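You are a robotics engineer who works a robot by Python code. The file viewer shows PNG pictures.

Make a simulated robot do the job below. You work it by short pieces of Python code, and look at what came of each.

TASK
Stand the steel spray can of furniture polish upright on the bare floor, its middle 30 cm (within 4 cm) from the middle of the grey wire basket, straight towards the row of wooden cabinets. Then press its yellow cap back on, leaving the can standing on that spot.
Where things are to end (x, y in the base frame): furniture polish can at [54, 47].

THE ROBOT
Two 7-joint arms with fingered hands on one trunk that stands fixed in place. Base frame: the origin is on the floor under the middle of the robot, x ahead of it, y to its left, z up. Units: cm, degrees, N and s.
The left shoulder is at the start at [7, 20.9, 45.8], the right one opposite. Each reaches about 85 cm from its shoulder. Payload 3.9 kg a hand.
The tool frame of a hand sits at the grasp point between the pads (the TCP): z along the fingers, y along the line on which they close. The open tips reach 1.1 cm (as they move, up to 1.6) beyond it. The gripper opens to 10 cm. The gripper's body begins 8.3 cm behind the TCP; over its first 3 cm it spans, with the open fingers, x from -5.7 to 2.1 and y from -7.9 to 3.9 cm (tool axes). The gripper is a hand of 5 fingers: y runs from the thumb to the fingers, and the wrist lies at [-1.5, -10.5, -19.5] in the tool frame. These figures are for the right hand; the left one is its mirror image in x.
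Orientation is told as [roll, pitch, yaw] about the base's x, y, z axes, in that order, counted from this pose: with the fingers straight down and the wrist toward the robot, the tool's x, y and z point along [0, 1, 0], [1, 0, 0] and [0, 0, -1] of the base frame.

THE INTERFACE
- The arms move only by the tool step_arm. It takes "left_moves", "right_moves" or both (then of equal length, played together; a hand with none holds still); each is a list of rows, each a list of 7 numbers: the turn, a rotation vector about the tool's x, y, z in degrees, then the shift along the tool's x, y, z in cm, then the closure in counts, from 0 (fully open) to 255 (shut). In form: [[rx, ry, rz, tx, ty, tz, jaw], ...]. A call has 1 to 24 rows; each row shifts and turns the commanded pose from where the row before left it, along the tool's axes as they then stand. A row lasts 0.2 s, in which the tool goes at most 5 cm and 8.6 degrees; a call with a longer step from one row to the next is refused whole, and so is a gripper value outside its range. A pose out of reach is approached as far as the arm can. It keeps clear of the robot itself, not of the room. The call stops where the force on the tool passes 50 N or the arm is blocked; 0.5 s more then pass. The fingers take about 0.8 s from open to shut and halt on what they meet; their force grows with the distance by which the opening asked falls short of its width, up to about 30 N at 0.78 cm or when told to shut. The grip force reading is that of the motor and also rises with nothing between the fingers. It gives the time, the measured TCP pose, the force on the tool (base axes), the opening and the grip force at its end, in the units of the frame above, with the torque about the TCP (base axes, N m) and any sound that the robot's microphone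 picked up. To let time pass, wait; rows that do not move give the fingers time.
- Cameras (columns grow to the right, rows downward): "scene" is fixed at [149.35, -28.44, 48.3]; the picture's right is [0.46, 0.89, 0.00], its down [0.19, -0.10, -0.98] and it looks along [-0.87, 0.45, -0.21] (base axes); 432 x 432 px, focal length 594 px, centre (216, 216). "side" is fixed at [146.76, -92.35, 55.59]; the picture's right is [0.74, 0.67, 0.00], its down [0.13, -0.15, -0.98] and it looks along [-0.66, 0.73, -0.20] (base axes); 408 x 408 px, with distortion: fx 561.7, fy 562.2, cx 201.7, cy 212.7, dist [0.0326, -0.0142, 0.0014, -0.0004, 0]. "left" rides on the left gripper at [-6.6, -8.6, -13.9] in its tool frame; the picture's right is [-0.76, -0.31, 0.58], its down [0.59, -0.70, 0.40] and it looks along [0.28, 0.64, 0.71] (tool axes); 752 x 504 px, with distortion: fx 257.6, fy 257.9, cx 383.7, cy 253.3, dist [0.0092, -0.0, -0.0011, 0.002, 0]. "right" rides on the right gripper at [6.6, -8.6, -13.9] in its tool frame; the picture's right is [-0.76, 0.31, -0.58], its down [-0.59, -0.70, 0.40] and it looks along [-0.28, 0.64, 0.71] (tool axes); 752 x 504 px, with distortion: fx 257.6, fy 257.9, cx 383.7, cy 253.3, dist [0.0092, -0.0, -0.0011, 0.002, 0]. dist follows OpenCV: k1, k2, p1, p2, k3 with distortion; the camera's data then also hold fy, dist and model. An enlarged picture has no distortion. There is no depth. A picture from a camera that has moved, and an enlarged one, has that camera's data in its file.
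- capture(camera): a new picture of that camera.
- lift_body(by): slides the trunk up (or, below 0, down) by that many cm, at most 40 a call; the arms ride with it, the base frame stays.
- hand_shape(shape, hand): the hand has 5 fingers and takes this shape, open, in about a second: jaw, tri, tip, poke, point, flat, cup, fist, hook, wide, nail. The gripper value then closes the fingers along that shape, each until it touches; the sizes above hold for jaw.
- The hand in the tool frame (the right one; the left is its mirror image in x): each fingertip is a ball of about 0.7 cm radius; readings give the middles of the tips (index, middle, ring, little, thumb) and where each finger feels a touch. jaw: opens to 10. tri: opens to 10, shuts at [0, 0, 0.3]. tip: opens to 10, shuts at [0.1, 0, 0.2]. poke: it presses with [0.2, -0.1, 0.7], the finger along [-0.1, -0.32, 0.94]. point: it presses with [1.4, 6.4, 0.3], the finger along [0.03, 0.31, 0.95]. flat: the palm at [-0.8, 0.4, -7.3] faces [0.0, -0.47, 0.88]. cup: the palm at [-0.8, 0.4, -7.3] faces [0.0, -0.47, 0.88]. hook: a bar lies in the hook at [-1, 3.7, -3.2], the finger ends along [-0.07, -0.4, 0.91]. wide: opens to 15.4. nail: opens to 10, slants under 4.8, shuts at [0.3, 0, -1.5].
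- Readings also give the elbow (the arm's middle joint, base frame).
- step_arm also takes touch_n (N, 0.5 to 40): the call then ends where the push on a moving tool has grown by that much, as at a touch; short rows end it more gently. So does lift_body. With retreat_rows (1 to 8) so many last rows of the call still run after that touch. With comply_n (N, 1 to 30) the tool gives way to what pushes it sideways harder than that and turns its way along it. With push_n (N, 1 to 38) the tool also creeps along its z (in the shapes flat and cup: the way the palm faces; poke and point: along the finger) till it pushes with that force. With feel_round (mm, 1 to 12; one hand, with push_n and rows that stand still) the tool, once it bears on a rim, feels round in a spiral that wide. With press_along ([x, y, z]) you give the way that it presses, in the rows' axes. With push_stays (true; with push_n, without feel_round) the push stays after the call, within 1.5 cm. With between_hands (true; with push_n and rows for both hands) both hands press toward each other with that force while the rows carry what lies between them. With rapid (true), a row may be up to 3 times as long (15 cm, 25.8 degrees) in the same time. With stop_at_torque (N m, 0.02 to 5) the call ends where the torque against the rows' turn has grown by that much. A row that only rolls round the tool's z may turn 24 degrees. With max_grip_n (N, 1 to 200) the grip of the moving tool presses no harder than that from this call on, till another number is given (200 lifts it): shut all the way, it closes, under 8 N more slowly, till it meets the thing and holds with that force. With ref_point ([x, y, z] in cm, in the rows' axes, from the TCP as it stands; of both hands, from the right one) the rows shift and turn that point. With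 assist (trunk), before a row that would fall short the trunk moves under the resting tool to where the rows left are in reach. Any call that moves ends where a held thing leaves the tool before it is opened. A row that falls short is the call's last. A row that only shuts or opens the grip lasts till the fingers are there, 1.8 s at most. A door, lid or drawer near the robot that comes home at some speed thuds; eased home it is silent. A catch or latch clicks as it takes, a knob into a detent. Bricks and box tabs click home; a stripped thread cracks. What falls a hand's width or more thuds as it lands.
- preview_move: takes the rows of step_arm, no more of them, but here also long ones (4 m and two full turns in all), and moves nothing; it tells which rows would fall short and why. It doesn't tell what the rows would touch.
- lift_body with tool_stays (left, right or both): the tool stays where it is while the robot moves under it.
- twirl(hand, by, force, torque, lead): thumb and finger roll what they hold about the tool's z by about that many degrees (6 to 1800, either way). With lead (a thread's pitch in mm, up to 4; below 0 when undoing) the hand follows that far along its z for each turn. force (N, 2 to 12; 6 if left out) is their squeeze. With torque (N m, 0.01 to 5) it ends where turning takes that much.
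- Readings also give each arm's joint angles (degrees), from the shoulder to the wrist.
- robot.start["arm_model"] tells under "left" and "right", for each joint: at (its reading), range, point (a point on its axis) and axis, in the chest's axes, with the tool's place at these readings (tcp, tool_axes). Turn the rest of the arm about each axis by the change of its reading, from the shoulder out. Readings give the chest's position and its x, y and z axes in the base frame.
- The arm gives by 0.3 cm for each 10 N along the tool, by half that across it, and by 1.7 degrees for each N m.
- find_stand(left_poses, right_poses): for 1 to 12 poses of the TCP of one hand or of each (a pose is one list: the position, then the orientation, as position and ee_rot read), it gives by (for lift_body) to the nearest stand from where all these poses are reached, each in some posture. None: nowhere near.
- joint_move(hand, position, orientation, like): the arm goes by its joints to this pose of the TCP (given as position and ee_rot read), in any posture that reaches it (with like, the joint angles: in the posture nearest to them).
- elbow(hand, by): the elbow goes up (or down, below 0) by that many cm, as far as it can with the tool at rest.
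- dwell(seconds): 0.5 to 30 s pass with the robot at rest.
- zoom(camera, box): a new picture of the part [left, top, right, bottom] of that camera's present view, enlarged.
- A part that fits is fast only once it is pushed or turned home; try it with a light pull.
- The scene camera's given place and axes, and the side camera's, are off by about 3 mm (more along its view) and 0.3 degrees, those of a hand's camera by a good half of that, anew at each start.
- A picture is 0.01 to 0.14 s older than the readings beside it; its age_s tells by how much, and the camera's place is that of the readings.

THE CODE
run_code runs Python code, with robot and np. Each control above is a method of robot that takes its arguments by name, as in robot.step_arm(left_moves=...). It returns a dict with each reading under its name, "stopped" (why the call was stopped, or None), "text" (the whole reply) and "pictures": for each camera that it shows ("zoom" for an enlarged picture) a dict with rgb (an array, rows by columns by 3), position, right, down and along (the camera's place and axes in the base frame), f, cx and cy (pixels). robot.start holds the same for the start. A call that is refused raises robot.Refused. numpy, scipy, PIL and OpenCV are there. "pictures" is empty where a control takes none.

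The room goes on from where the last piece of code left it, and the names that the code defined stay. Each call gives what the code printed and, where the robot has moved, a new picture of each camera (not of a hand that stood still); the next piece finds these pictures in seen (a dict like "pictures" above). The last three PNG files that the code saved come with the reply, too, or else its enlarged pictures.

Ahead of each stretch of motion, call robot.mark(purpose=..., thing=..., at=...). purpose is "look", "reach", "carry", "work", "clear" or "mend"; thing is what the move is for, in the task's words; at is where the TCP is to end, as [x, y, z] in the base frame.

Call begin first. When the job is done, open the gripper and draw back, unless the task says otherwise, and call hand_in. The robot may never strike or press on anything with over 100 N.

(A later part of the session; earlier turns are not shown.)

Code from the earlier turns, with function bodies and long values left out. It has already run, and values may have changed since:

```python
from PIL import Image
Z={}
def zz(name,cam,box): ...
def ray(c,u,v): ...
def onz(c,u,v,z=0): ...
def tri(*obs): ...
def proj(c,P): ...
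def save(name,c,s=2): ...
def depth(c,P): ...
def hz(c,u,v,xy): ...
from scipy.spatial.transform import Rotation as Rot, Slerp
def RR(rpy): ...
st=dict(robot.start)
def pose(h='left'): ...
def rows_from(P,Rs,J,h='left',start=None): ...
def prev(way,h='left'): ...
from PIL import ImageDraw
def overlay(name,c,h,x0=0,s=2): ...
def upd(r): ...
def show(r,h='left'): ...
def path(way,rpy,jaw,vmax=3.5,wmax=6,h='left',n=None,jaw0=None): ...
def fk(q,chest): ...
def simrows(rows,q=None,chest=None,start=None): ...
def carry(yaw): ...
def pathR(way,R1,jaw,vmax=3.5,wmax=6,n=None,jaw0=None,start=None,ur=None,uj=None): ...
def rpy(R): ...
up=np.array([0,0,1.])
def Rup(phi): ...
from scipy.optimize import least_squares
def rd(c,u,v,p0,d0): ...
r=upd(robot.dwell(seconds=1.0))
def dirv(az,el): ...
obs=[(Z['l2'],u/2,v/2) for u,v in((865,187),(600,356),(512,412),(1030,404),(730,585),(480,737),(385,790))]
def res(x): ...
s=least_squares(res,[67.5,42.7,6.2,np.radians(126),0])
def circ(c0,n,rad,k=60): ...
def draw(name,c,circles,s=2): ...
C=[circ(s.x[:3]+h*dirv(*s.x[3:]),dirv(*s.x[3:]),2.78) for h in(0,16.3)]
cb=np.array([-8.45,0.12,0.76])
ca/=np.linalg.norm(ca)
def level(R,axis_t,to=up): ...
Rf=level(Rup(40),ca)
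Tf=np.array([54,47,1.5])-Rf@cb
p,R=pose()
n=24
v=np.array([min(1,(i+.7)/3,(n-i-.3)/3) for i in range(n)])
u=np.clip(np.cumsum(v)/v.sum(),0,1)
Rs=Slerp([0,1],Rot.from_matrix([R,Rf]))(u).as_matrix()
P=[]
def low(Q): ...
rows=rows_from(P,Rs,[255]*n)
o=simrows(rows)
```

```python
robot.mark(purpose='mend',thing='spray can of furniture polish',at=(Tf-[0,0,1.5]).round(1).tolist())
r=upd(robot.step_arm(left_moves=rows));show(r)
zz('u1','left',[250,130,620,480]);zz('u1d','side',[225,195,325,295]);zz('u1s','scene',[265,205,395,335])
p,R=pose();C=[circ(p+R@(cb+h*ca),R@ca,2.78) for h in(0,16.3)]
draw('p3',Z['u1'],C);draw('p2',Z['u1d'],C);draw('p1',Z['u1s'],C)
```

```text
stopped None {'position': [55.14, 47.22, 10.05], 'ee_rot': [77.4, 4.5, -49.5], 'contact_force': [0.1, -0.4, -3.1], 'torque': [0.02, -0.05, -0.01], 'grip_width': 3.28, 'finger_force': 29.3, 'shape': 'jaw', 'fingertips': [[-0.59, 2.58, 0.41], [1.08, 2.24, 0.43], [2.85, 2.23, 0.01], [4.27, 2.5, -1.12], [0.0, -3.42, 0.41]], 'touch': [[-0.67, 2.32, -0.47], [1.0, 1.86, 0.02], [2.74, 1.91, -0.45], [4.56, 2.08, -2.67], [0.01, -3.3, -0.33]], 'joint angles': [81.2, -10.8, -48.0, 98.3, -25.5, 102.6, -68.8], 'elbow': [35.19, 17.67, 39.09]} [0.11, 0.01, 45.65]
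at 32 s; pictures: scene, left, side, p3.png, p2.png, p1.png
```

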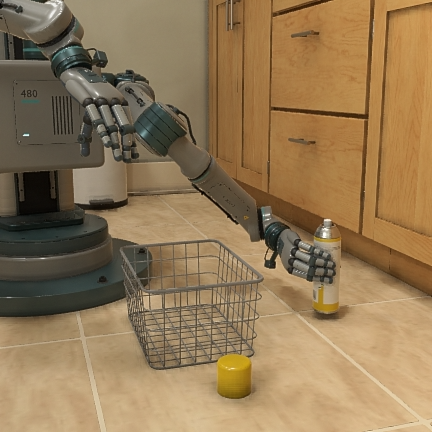

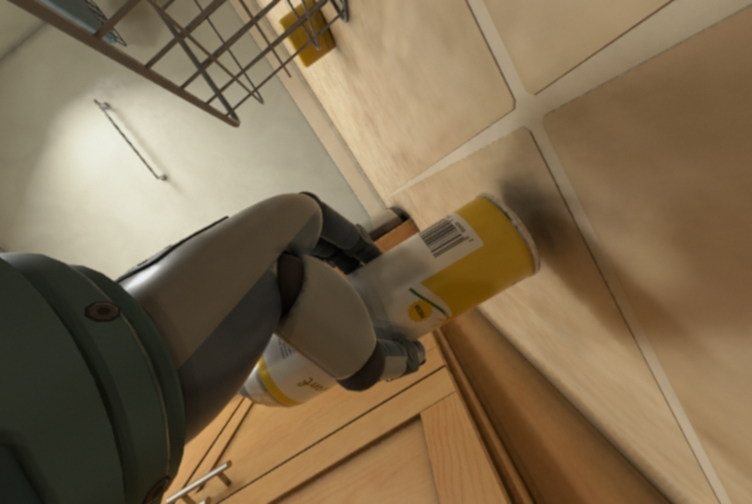

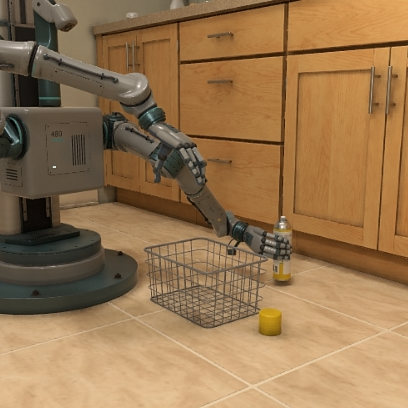

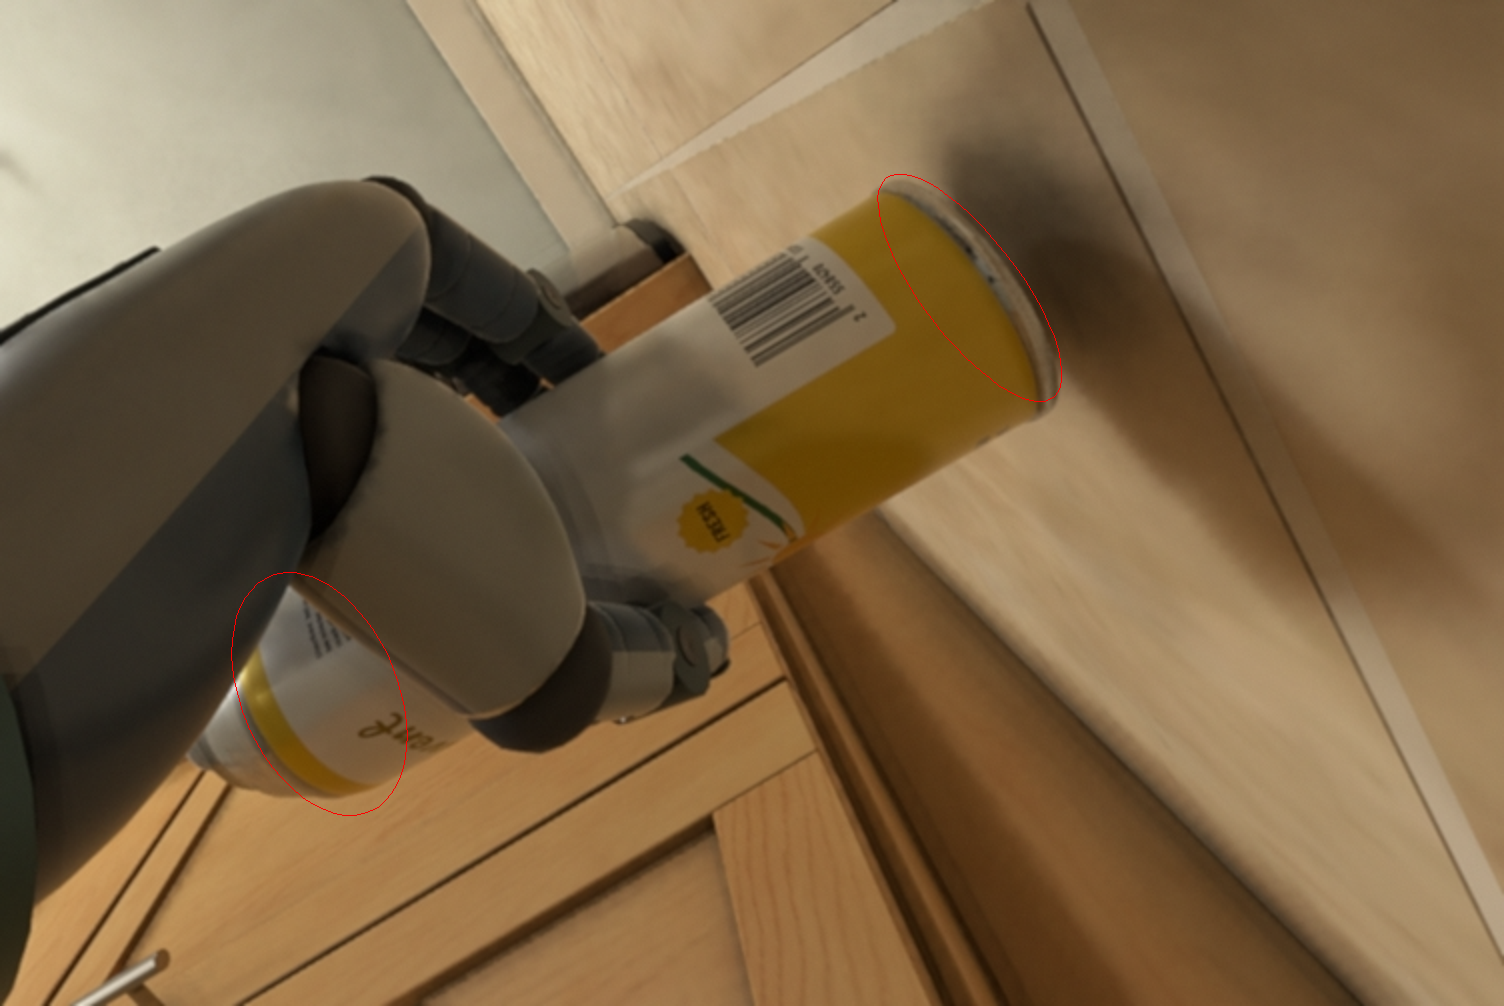

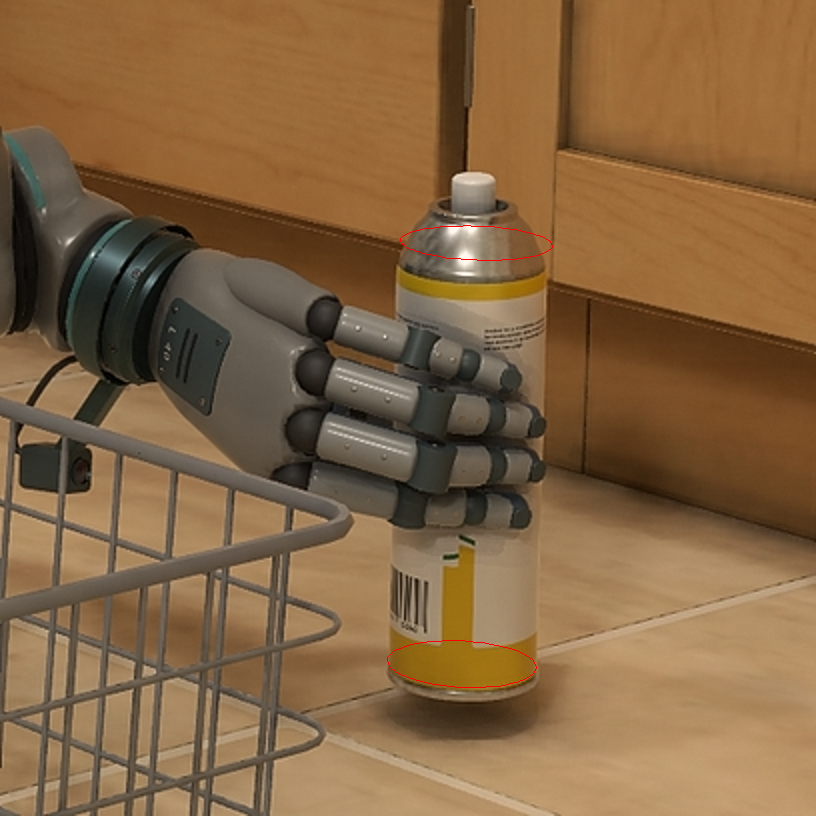

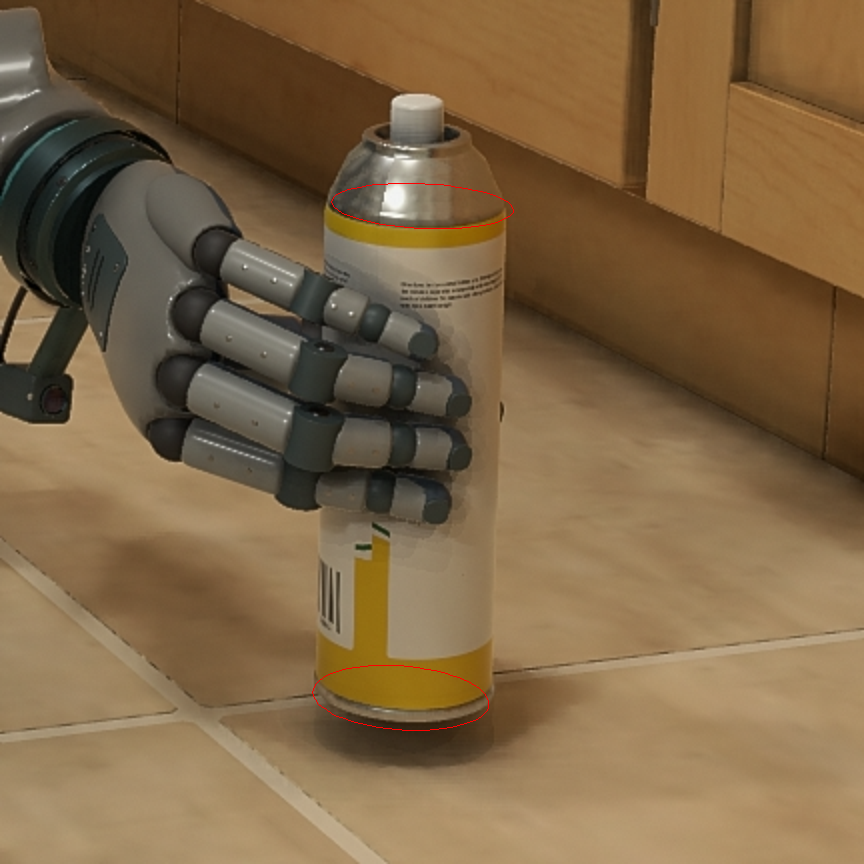

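```python
obs=[(Z['u1'],u/2,v/2) for u,v in((878,192),(603,355),(512,412),(1035,414),(720,594),(470,735),(385,783))]
o_s=[(Z['u1s'],u/2,v/2) for u,v in((324,230),(316,660),(507,230),(493,665))]
o_d=[(Z['u1d'],u/2,v/2) for u,v in((397,285),(389,655),(547,290),(538,660))]
def fitv(obs,x0=(54,47,0,0)):
    f=lambda x:[rd(c,u,v,np.array([x[0],x[1],1.5]),np.array([x[2],x[3],1]))-2.77 for c,u,v in obs]
    s=least_squares(f,x0);print(s.x[:2].round(2),np.degrees(s.x[2:]).round(2),np.round(s.fun,2));return s.x
x=fitv(obs+o_s+o_d);fitv(obs+o_s);fitv(o_s+o_d);print(np.degrees((R@ca)[:2]),p+R@cb)
```

```text
[53.95 47.05] [ 0.73 -1.74] [-0.03  0.04  0.   -0.01  0.01  0.    0.    0.02  0.02  0.04  0.01 -0.02  0.01 -0.03  0.01]
[53.95 47.05] [ 0.76 -1.74] [-0.03  0.04  0.   -0.01  0.01  0.01  0.    0.03  0.02  0.03  0.01]
[53.97 47.03] [ 0.61 -1.59] [ 0.03  0.01  0.03  0.02 -0.02  0.01 -0.02  0.01]
[ 0.39852318 -0.14672082] [53.95137103 46.91547512  1.65423168]
at 32 s; pictures: none, as the robot has not moved
```

```python
p,R=pose();d=np.array([x[2],x[3],1]);d/=np.linalg.norm(d)
ca=R.T@d;cb=R.T@(np.array([x[0],x[1],1.7])-p)
Rf=level(R,ca);hs=[1.3,.9,.6,.4,.27,.15,.05,-.05,-.15,-.25,-.35,-.45,-.55]
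Rs=Slerp([0,1],Rot.from_matrix([R,Rf]))([.35,.7]+[1]*(len(hs)-2)).as_matrix()
P=[np.array([54,47,h])-Q@cb for h,Q in zip(hs,Rs)]
r=upd(robot.step_arm(left_moves=rows_from(P,Rs,[255]*len(hs)),touch_n=2.5));show(r)
zz('u1','left',[250,130,620,480]);zz('u1d','side',[225,195,325,295]);zz('u1s','scene',[265,205,395,335])
C=[circ(np.array([54,47,h]),up,2.78) for h in(0,16.3)]
draw('p3',Z['u1'],C);draw('p2',Z['u1d'],C);draw('p1',Z['u1s'],C)
```

```text
stopped stopped in row 9 (left hand): the force on the tool changed by as much as was asked; the commanded pose now lies on the row's line, as far along as the tool got {'position': [55.2, 47.5, 8.47], 'ee_rot': [76.9, 2.7, -49.6], 'contact_force': [-0.6, 0.1, -2.7], 'torque': [-0.02, -0.05, 0.0], 'grip_width': 3.28, 'finger_force': 30.0, 'shape': 'jaw', 'fingertips': [[-0.59, 2.58, 0.41], [1.08, 2.24, 0.43], [2.85, 2.23, 0.01], [4.27, 2.5, -1.12], [0.0, -3.42, 0.41]], 'touch': [[-0.75, 2.29, -0.54], [0.98, 1.91, 0.01], [2.64, 1.99, -0.45], [4.58, 1.98, -2.71], [0.0, -3.26, -0.28]], 'joint angles': [78.8, -8.6, -47.1, 94.5, -24.9, 103.1, -68.6], 'elbow': [34.85, 18.84, 37.99]} [0.11, 0.01, 45.64]
at 34 s; pictures: scene, left, side, p3.png, p2.png, p1.png
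```

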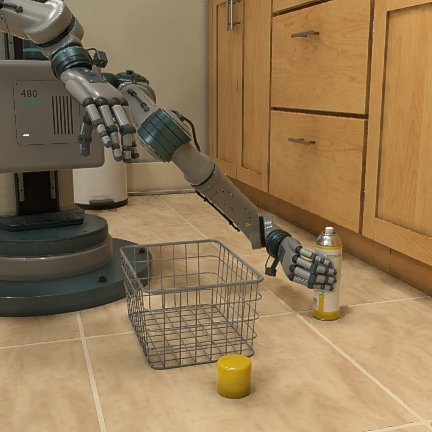

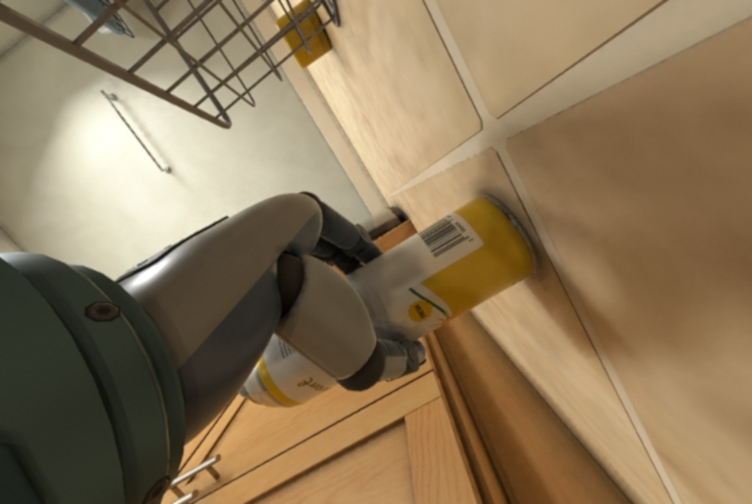

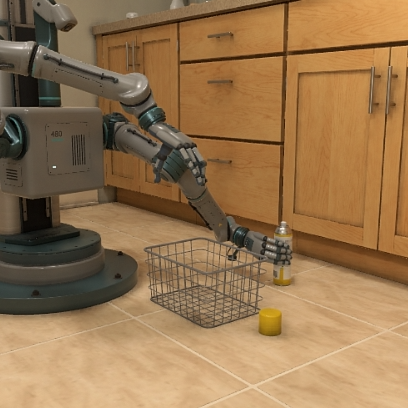

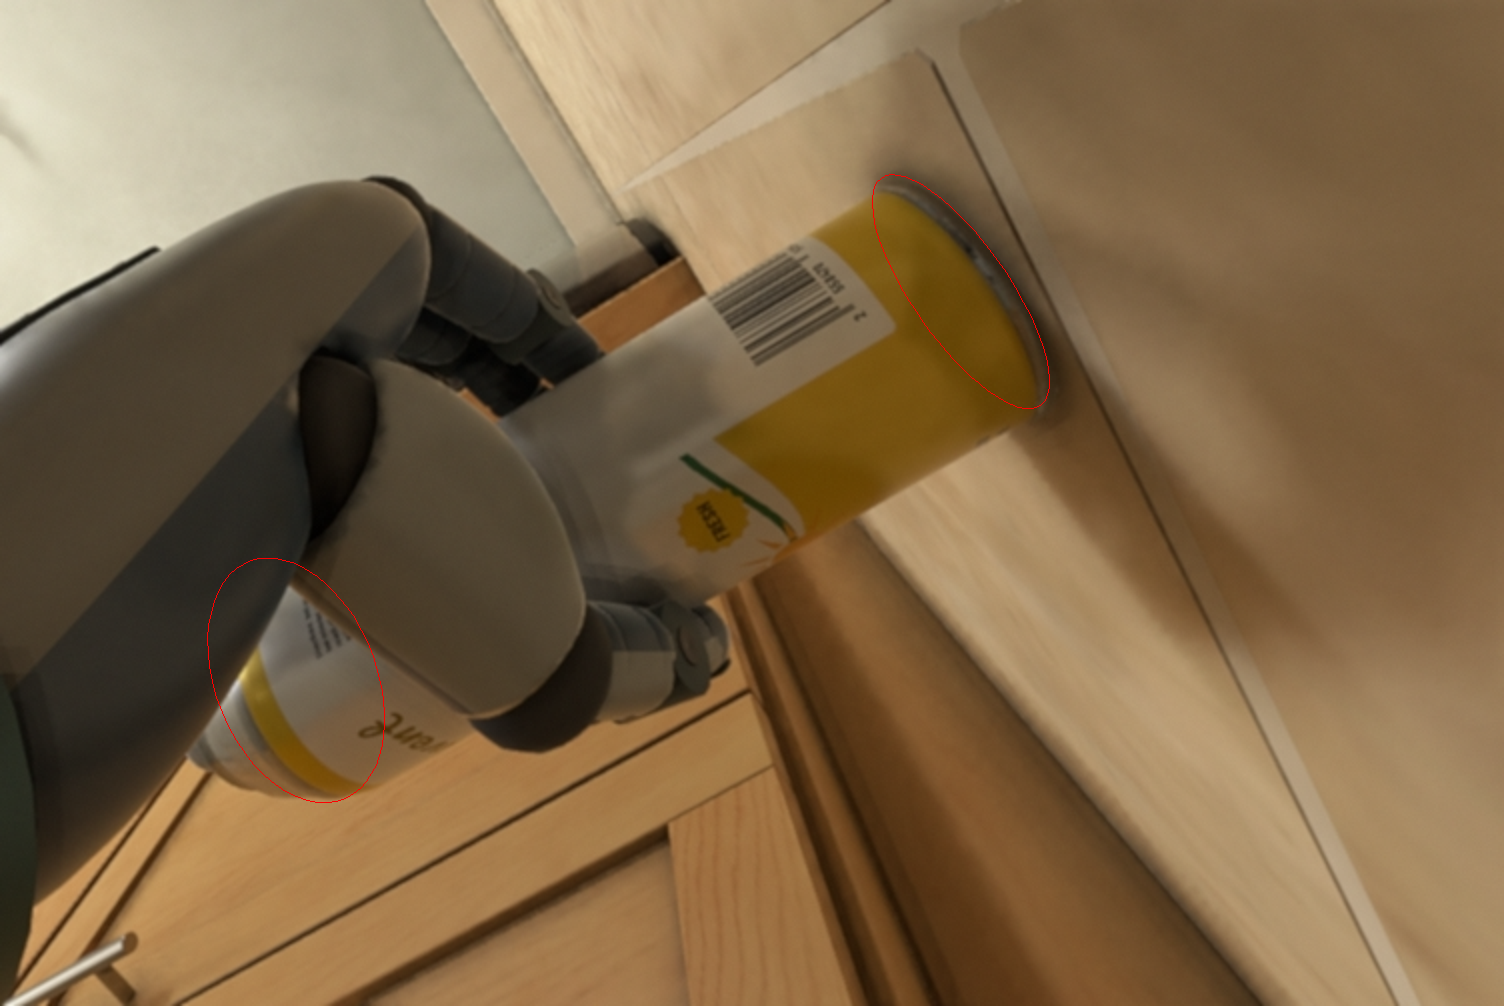

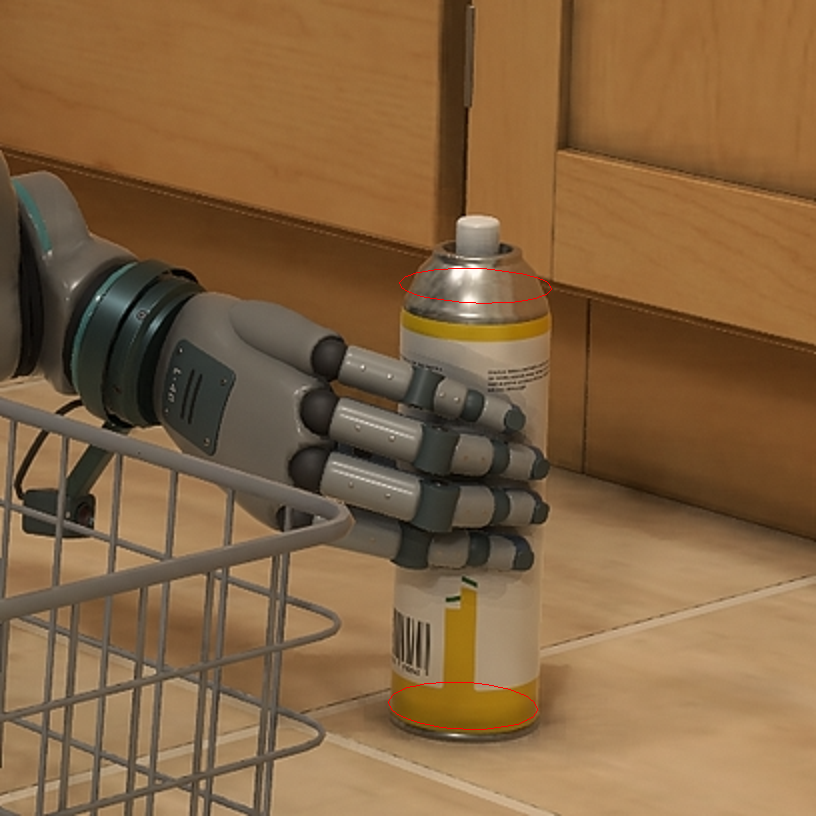

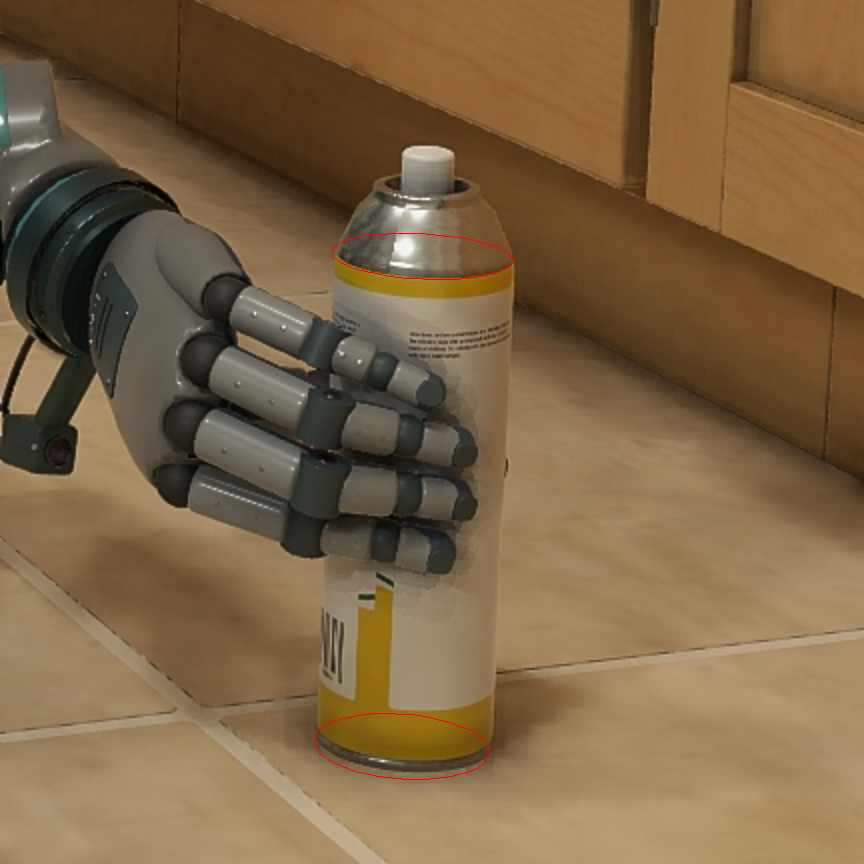

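```python
robot.mark(purpose='clear',thing='spray can of furniture polish',at=[55.2,47.5,8.4])
p,R=pose()
J=[255,175,150,120,85,45,0]
rows=rows_from([p-[0,0,.06]]*len(J),[R]*len(J),J)
r=upd(robot.step_arm(left_moves=rows));show(r)
zz('u1','left',[250,130,620,480]);zz('u1d','side',[225,195,325,295]);zz('u1s','scene',[265,205,395,335])
draw('p3',Z['u1'],C);draw('p2',Z['u1d'],C);draw('p1',Z['u1s'],C)
```

```text
stopped None {'position': [55.21, 47.5, 8.47], 'ee_rot': [76.9, 2.7, -49.6], 'contact_force': [0.0, 1.1, -0.2], 'mean force': [0.06, 0.0, -0.06], 'torque': [0.0, 0.02, 0.01], 'grip_width': 9.9, 'finger_force': 0.1, 'shape': 'jaw', 'fingertips': [[-0.61, 5.52, -0.01], [1.12, 5.65, 0.45], [2.77, 5.72, 0.0], [4.26, 5.38, -2.08], [0.07, -5.82, 0.35]], 'joint angles': [78.7, -8.6, -47.1, 94.4, -24.9, 103.1, -68.6], 'elbow': [34.85, 18.84, 37.99]} [0.1, 0.0, 45.65]
at 42 s; pictures: scene, left, side, p3.png, p2.png, p1.png
```

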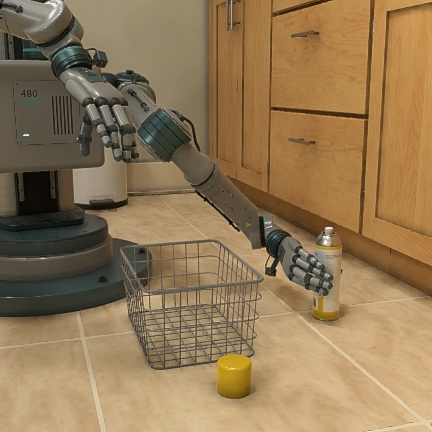

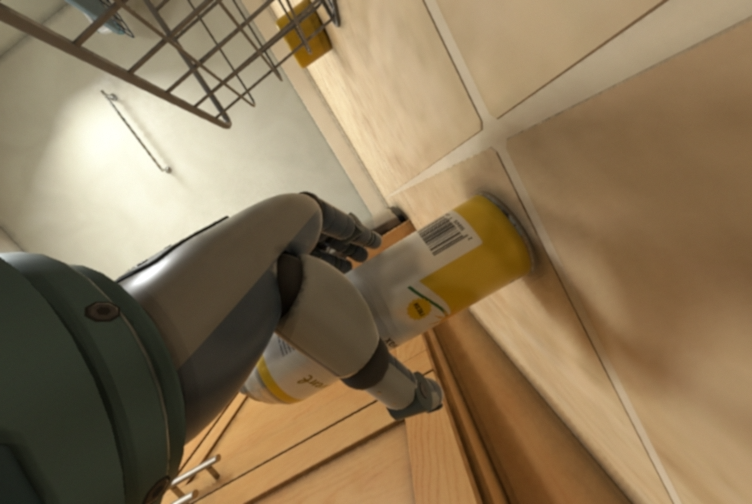

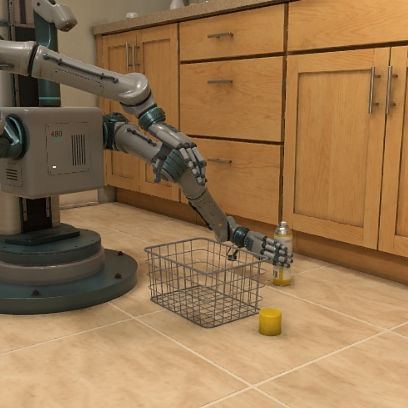

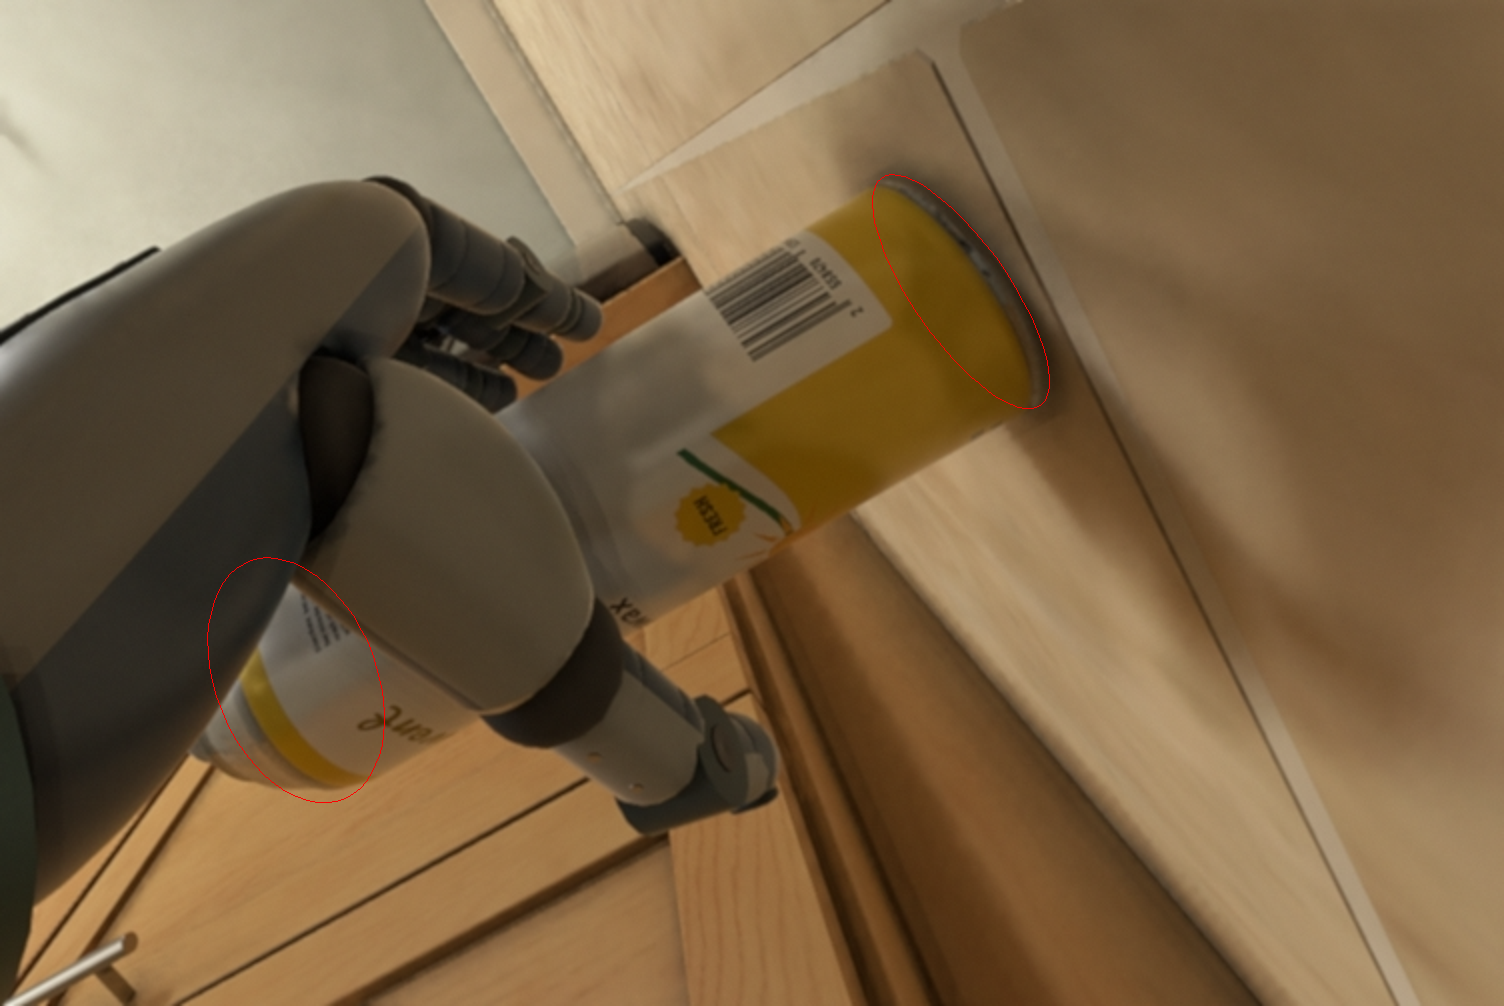

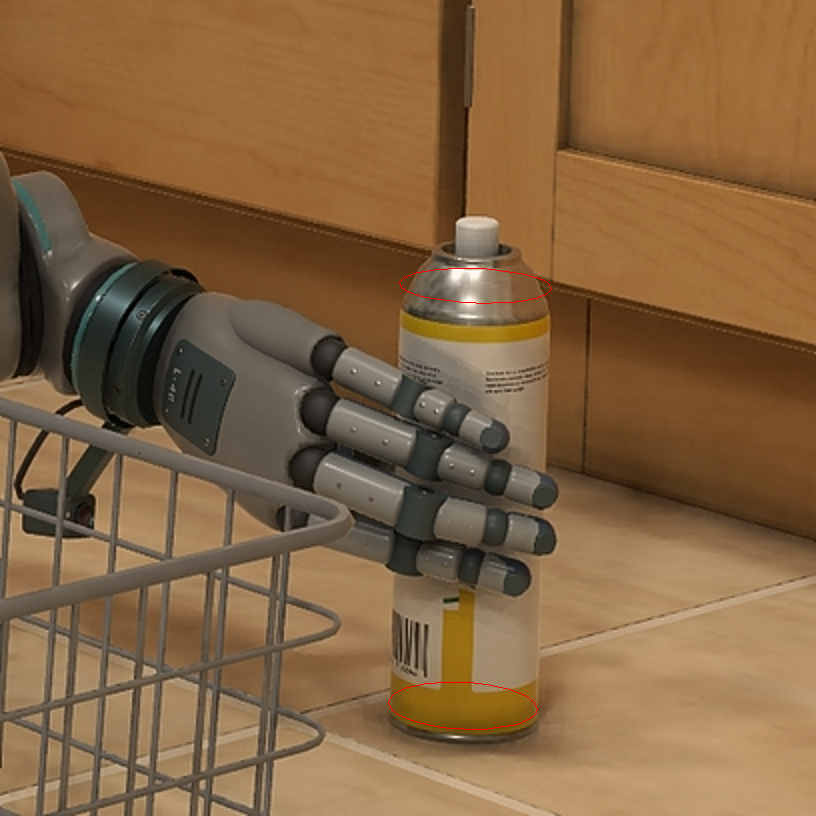

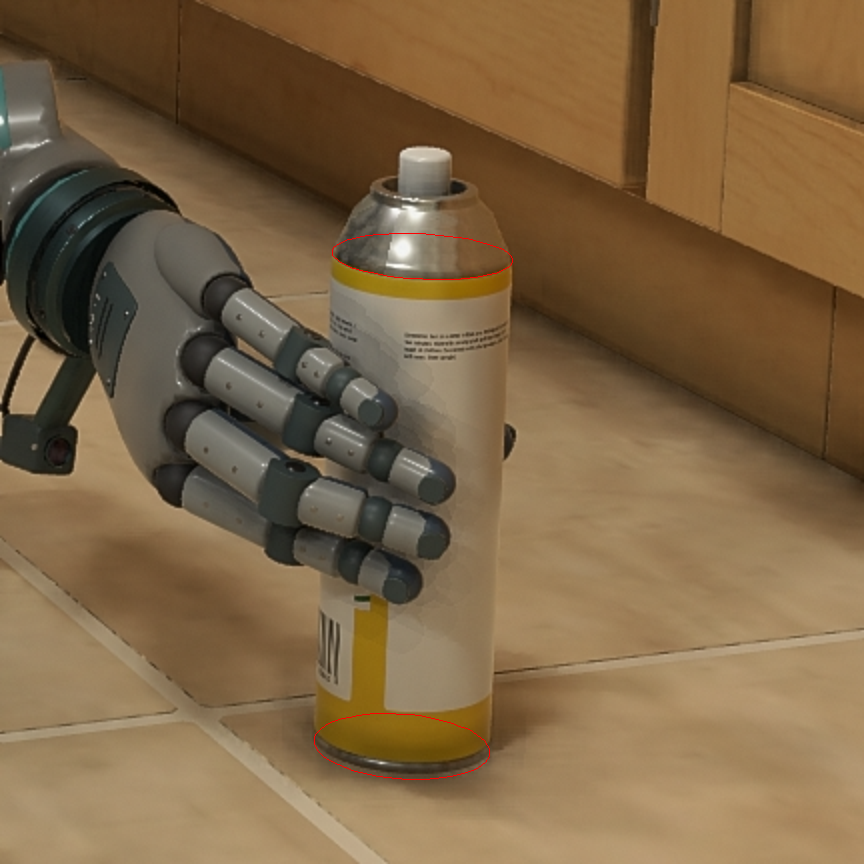

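```python
HP=[([-.6,5.6,0],.8),([1.1,5.7,.4],.8),([2.8,5.8,0],.8),([4.3,5.4,-2.1],.8),([0,-5.8,.3],.8),([0,-6,-1.6],1),([0,-4.6,-4.4],1.1),([-.6,-3.6,-6.5],1.6),([-1,4.4,-3],1),([3,4.6,-3.4],1),
    ([-1,2.8,-7.3],1.1),([4.5,2,-8],1.1),([1.5,0,-9],2),([1.5,-4,-10.5],2),([-6.6,-8.8,-14.1],1.9),([-4,-7.6,-13.4],.8),([1.5,-10.5,-19.5],5.5)]
cuffn=np.array([0,.6,.8]);HP+=[(list(q),.5) for cc in([1.5,-5.2,-12.6],[1.5,-6.3,-14.3]) for q in circ(np.array(cc),cuffn,3.1,13)]
bc=np.array([48.9,16.9]);bx=np.array([np.cos(np.radians(-10)),np.sin(np.radians(-10))]);by=np.array([-bx[1],bx[0]])
def clear(q,Q):
    db=dc=99
    for pt,rad in HP:
        w=q+Q@pt;l=np.array([abs((w[:2]-bc)@bx)-15,abs((w[:2]-bc)@by)-11.3,w[2]-15.1])
        db=min(db,np.linalg.norm(np.maximum(l,0))+min(l.max(),0)-rad)
        l=np.array([np.linalg.norm(w[:2]-[54,47])-2.8,w[2]-19.7]);dc=min(dc,np.linalg.norm(np.maximum(l,0))+min(l.max(),0)-rad)
    return round(db,1),round(dc,1)
Rc=RR([0,6,-10]);CAP=np.array([72.5,14.5,3.4])
rows,P,Rs=pathR([[52,44.8,12.5],[50.8,42,21],[56,33,27],[68,19.5,21],[72.5,14.5,11]],Rc,0,n=24,ur=([0,.17,.85,1],[0,0,1,1]))
o=simrows(rows)
for q,Q,oo in zip(P,Rs,o):print(q.round(1),clear(q,Q),oo.round(),fk(oo[:7],np.array(st['chest position']))[3][3].round())
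print(clear(CAP,Rc),clear(CAP,RR([0,0,-10])),clear(CAP,RR([0,6,10])))
print(robot.preview_move(left_moves=rows)['text'])
print(robot.preview_move(left_moves=rows_from(P[1::2]+[CAP],list(Rs[1::2])+[Rc],[0]*13))['text'])
```

```text
[54.8 47.2  8.8] (np.float64(6.9), np.float64(1.5)) [ 79. -10. -47.  97. -25. 104. -69.   0.] [35. 18. 38.]
[53.8 46.5  9.8] (np.float64(6.5), np.float64(1.9)) [ 80. -12. -48. 101. -26. 107. -69.   0.] [35. 17. 39.]
[52.4 45.3 11.5] (np.float64(6.1), np.float64(2.3)) [ 82. -15. -48. 107. -26. 110. -69.   0.] [35. 15. 40.]
[51.7 44.3 13.9] (np.float64(6.4), np.float64(2.6)) [ 85. -19. -49. 113. -28. 112. -68.   0.] [35. 14. 41.]
[51.2 43.6 16.5] (np.float64(7.0), np.float64(2.9)) [ 88. -22. -50. 118. -29. 113. -67.   0.] [35. 12. 43.]
[50.9 42.8 19.2] (np.float64(6.9), np.float64(3.3)) [ 98. -23. -47. 124. -34. 107. -61.   0.] [34. 12. 48.]
[50.8 41.6 21.6] (np.float64(7.0), np.float64(3.9)) [111. -23. -43. 129. -39.  98. -56.   0.] [33. 12. 53.]
[51.6 39.8 23.5] (np.float64(8.1), np.float64(4.9)) [123. -23. -38. 132. -40.  85. -49.   0.] [31. 11. 59.]
[52.7 37.8 25.1] (np.float64(10.3), np.float64(6.3)) [133. -23. -33. 132. -39.  71. -41.   0.] [29. 11. 62.]
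[54.1 35.8 26.3] (np.float64(11.4), np.float64(7.8)) [140. -23. -29. 130. -39.  58. -31.   0.] [27. 11. 65.]
[55.6 33.6 27. ] (np.float64(11.5), np.float64(9.5)) [145. -22. -25. 127. -39.  46. -20.   0.] [25. 11. 66.]
[57.2 31.4 26.9] (np.float64(11.0), np.float64(11.2)) [147. -20. -20. 123. -39.  35. -11.   0.] [24. 12. 67.]
[58.9 29.3 26.4] (np.float64(10.5), np.float64(12.9)) [147. -15. -16. 117. -39.  25.  -3.   0.] [25. 14. 68.]
[60.7 27.3 25.8] (np.float64(9.7), np.float64(14.8)) [146. -10. -11. 111. -39.  15.   3.   0.] [25. 17. 68.]
[62.5 25.3 24.9] (np.float64(8.7), np.float64(16.8)) [144.  -4.  -6. 104. -38.   5.   7.   0.] [26. 19. 67.]
[64.2 23.5 23.9] (np.float64(7.8), np.float64(18.9)) [140.   2.  -1.  97. -36.  -3.  10.   0.] [28. 22. 66.]
[66.  21.7 22.8] (np.float64(6.7), np.float64(21.1)) [135.   6.   4.  90. -33. -11.  12.   0.] [29. 24. 64.]
[67.6 19.9 21.4] (np.float64(5.5), np.float64(23.3)) [129.   9.   9.  82. -29. -18.  13.   0.] [31. 25. 61.]
[69.  18.3 19.7] (np.float64(4.0), np.float64(25.4)) [122.  11.  14.  73. -25. -24.  13.   0.] [33. 26. 58.]
[70.2 17.  17.6] (np.float64(2.0), np.float64(25.9)) [116.  11.  17.  66. -23. -27.  14.   0.] [34. 25. 56.]
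[71.2 16.  15.2] (np.float64(0.6), np.float64(25.7)) [111.   9.  18.  61. -22. -27.  14.   0.] [35. 24. 53.]
[71.9 15.1 13. ] (np.float64(1.2), np.float64(25.5)) [106.   7.  18.  55. -22. -27.  14.   0.] [35. 24. 51.]
[72.3 14.7 11.6] (np.float64(1.7), np.float64(25.4)) [103.   6.  19.  52. -22. -27.  13.   0.] [36. 23. 49.]
[72.5 14.5 11. ] (np.float64(1.9), np.float64(25.4)) [102.   6.  19.  50. -21. -28.  13.   0.] [36. 23. 49.]
(np.float64(1.6), np.float64(23.4)) (np.float64(0.3), np.float64(22.3)) (np.float64(1.3), np.float64(26.0))
every row is in reach
left fingertips at the last pose, as now bent (base frame): [[77.8, 12.8, 10.4], [78.1, 14.5, 10.0], [78.5, 16.2, 10.4], [78.7, 17.6, 12.5], [66.7, 15.5, 11.3]]
every row is in reach
left fingertips at the last pose, as now bent (base frame): [[77.8, 12.8, 2.8], [78.1, 14.4, 2.4], [78.5, 16.1, 2.8], [78.6, 17.6, 4.9], [66.7, 15.4, 3.7]]
at 42 s; pictures: scene, side
```

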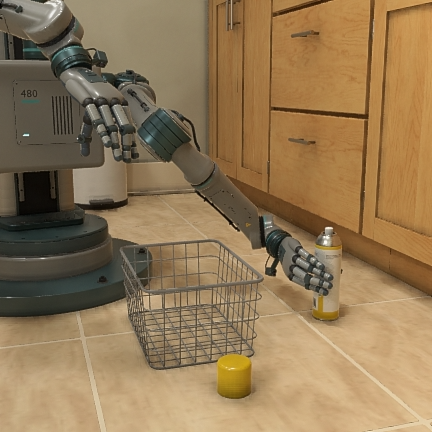

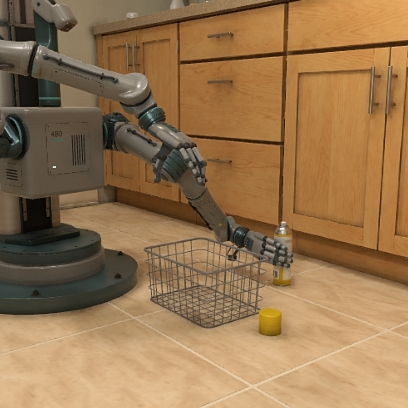

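```python
rows,P,Rs=pathR([[52,44.8,12.5],[51.2,42,20.5],[57,33,26],[70.5,19,21.5],[73,15,15.5],[72.7,14.5,10]],Rc,0,n=24,ur=([0,.17,.8,1],[0,0,1,1]))
cl=np.array([clear(q,Q) for q,Q in zip(P,Rs)]);print(cl.T)
pv=robot.preview_move(left_moves=rows)['text'];print(pv,np.abs(np.array(rows)[:,:6]).max(0))
if 'every row is in reach' in pv and cl.min()>=1.4:
    robot.mark(purpose='reach',thing='yellow cap',at=CAP.tolist())
    r=upd(robot.step_arm(left_moves=rows));show(r)
    if not r['stopped']:
        r=upd(robot.hand_shape(shape='tri',hand='left'));show(r)
    zz('c1','left',[280,150,580,450]);zz('c1d','side',[205,220,335,350]);zz('c1s','scene',[150,250,310,410])
    save('p3',Z['c1']);save('p2',Z['c1d']);save('p1',Z['c1s'])
```

```text
[[ 6.9  6.5  6.2  6.4  7.   6.6  6.6  8.  10.4 10.7 10.4 10.   9.5  8.9  8.2  7.5  6.8  5.8  4.4  3.1  2.5  2.3  2.1  2.1]
 [ 1.5  2.   2.3  2.5  2.6  2.9  3.6  4.6  6.   7.7  9.5 11.4 13.5 15.7 18.  20.5 23.  25.5 27.5 27.5 26.9 26.  25.4 25.1]]
every row is in reach
left fingertips at the last pose, as now bent (base frame): [[78.0, 12.8, 9.4], [78.3, 14.5, 9.0], [78.7, 16.1, 9.4], [78.9, 17.6, 11.5], [66.9, 15.5, 10.2]] [2.17185129 5.68159444 2.32610656 2.48150049 2.67771254 2.61270645]
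stopped None {'position': [72.6, 14.39, 10.03], 'ee_rot': [0.0, 5.7, -10.0], 'contact_force': [-0.4, -1.0, -0.2], 'torque': [0.01, 0.0, -0.02], 'grip_width': 9.9, 'finger_force': 0.0, 'shape': 'jaw', 'fingertips': [[-0.61, 5.52, -0.01], [1.12, 5.65, 0.45], [2.77, 5.72, 0.0], [4.26, 5.38, -2.08], [-0.02, -5.8, 0.26]], 'joint angles': [100.8, 0.4, 8.7, 48.0, -1.2, -25.7, 1.6], 'elbow': [35.95, 20.33, 48.18]} [0.1, 0.0, 45.62]
stopped None {'position': [72.6, 14.38, 10.06], 'ee_rot': [0.0, 5.7, -10.0], 'contact_force': [-0.4, 0.1, 0.5], 'torque': [0.0, 0.03, 0.04], 'grip_width': 9.91, 'finger_force': 0.0, 'shape': 'tri', 'fingertips': [[-1.01, 5.52, -0.05], [0.9, 5.67, 0.41], [2.48, -1.5, -3.61], [3.44, -1.36, -4.24], [-0.02, -5.8, 0.26]], 'joint angles': [100.8, 0.4, 8.7, 48.0, -1.2, -25.7, 1.7], 'elbow': [36.1, 20.52, 47.98]} [0.1, 0.0, 45.62]
at 48 s; pictures: scene, left, side, p3.png, p2.png, p1.png
```

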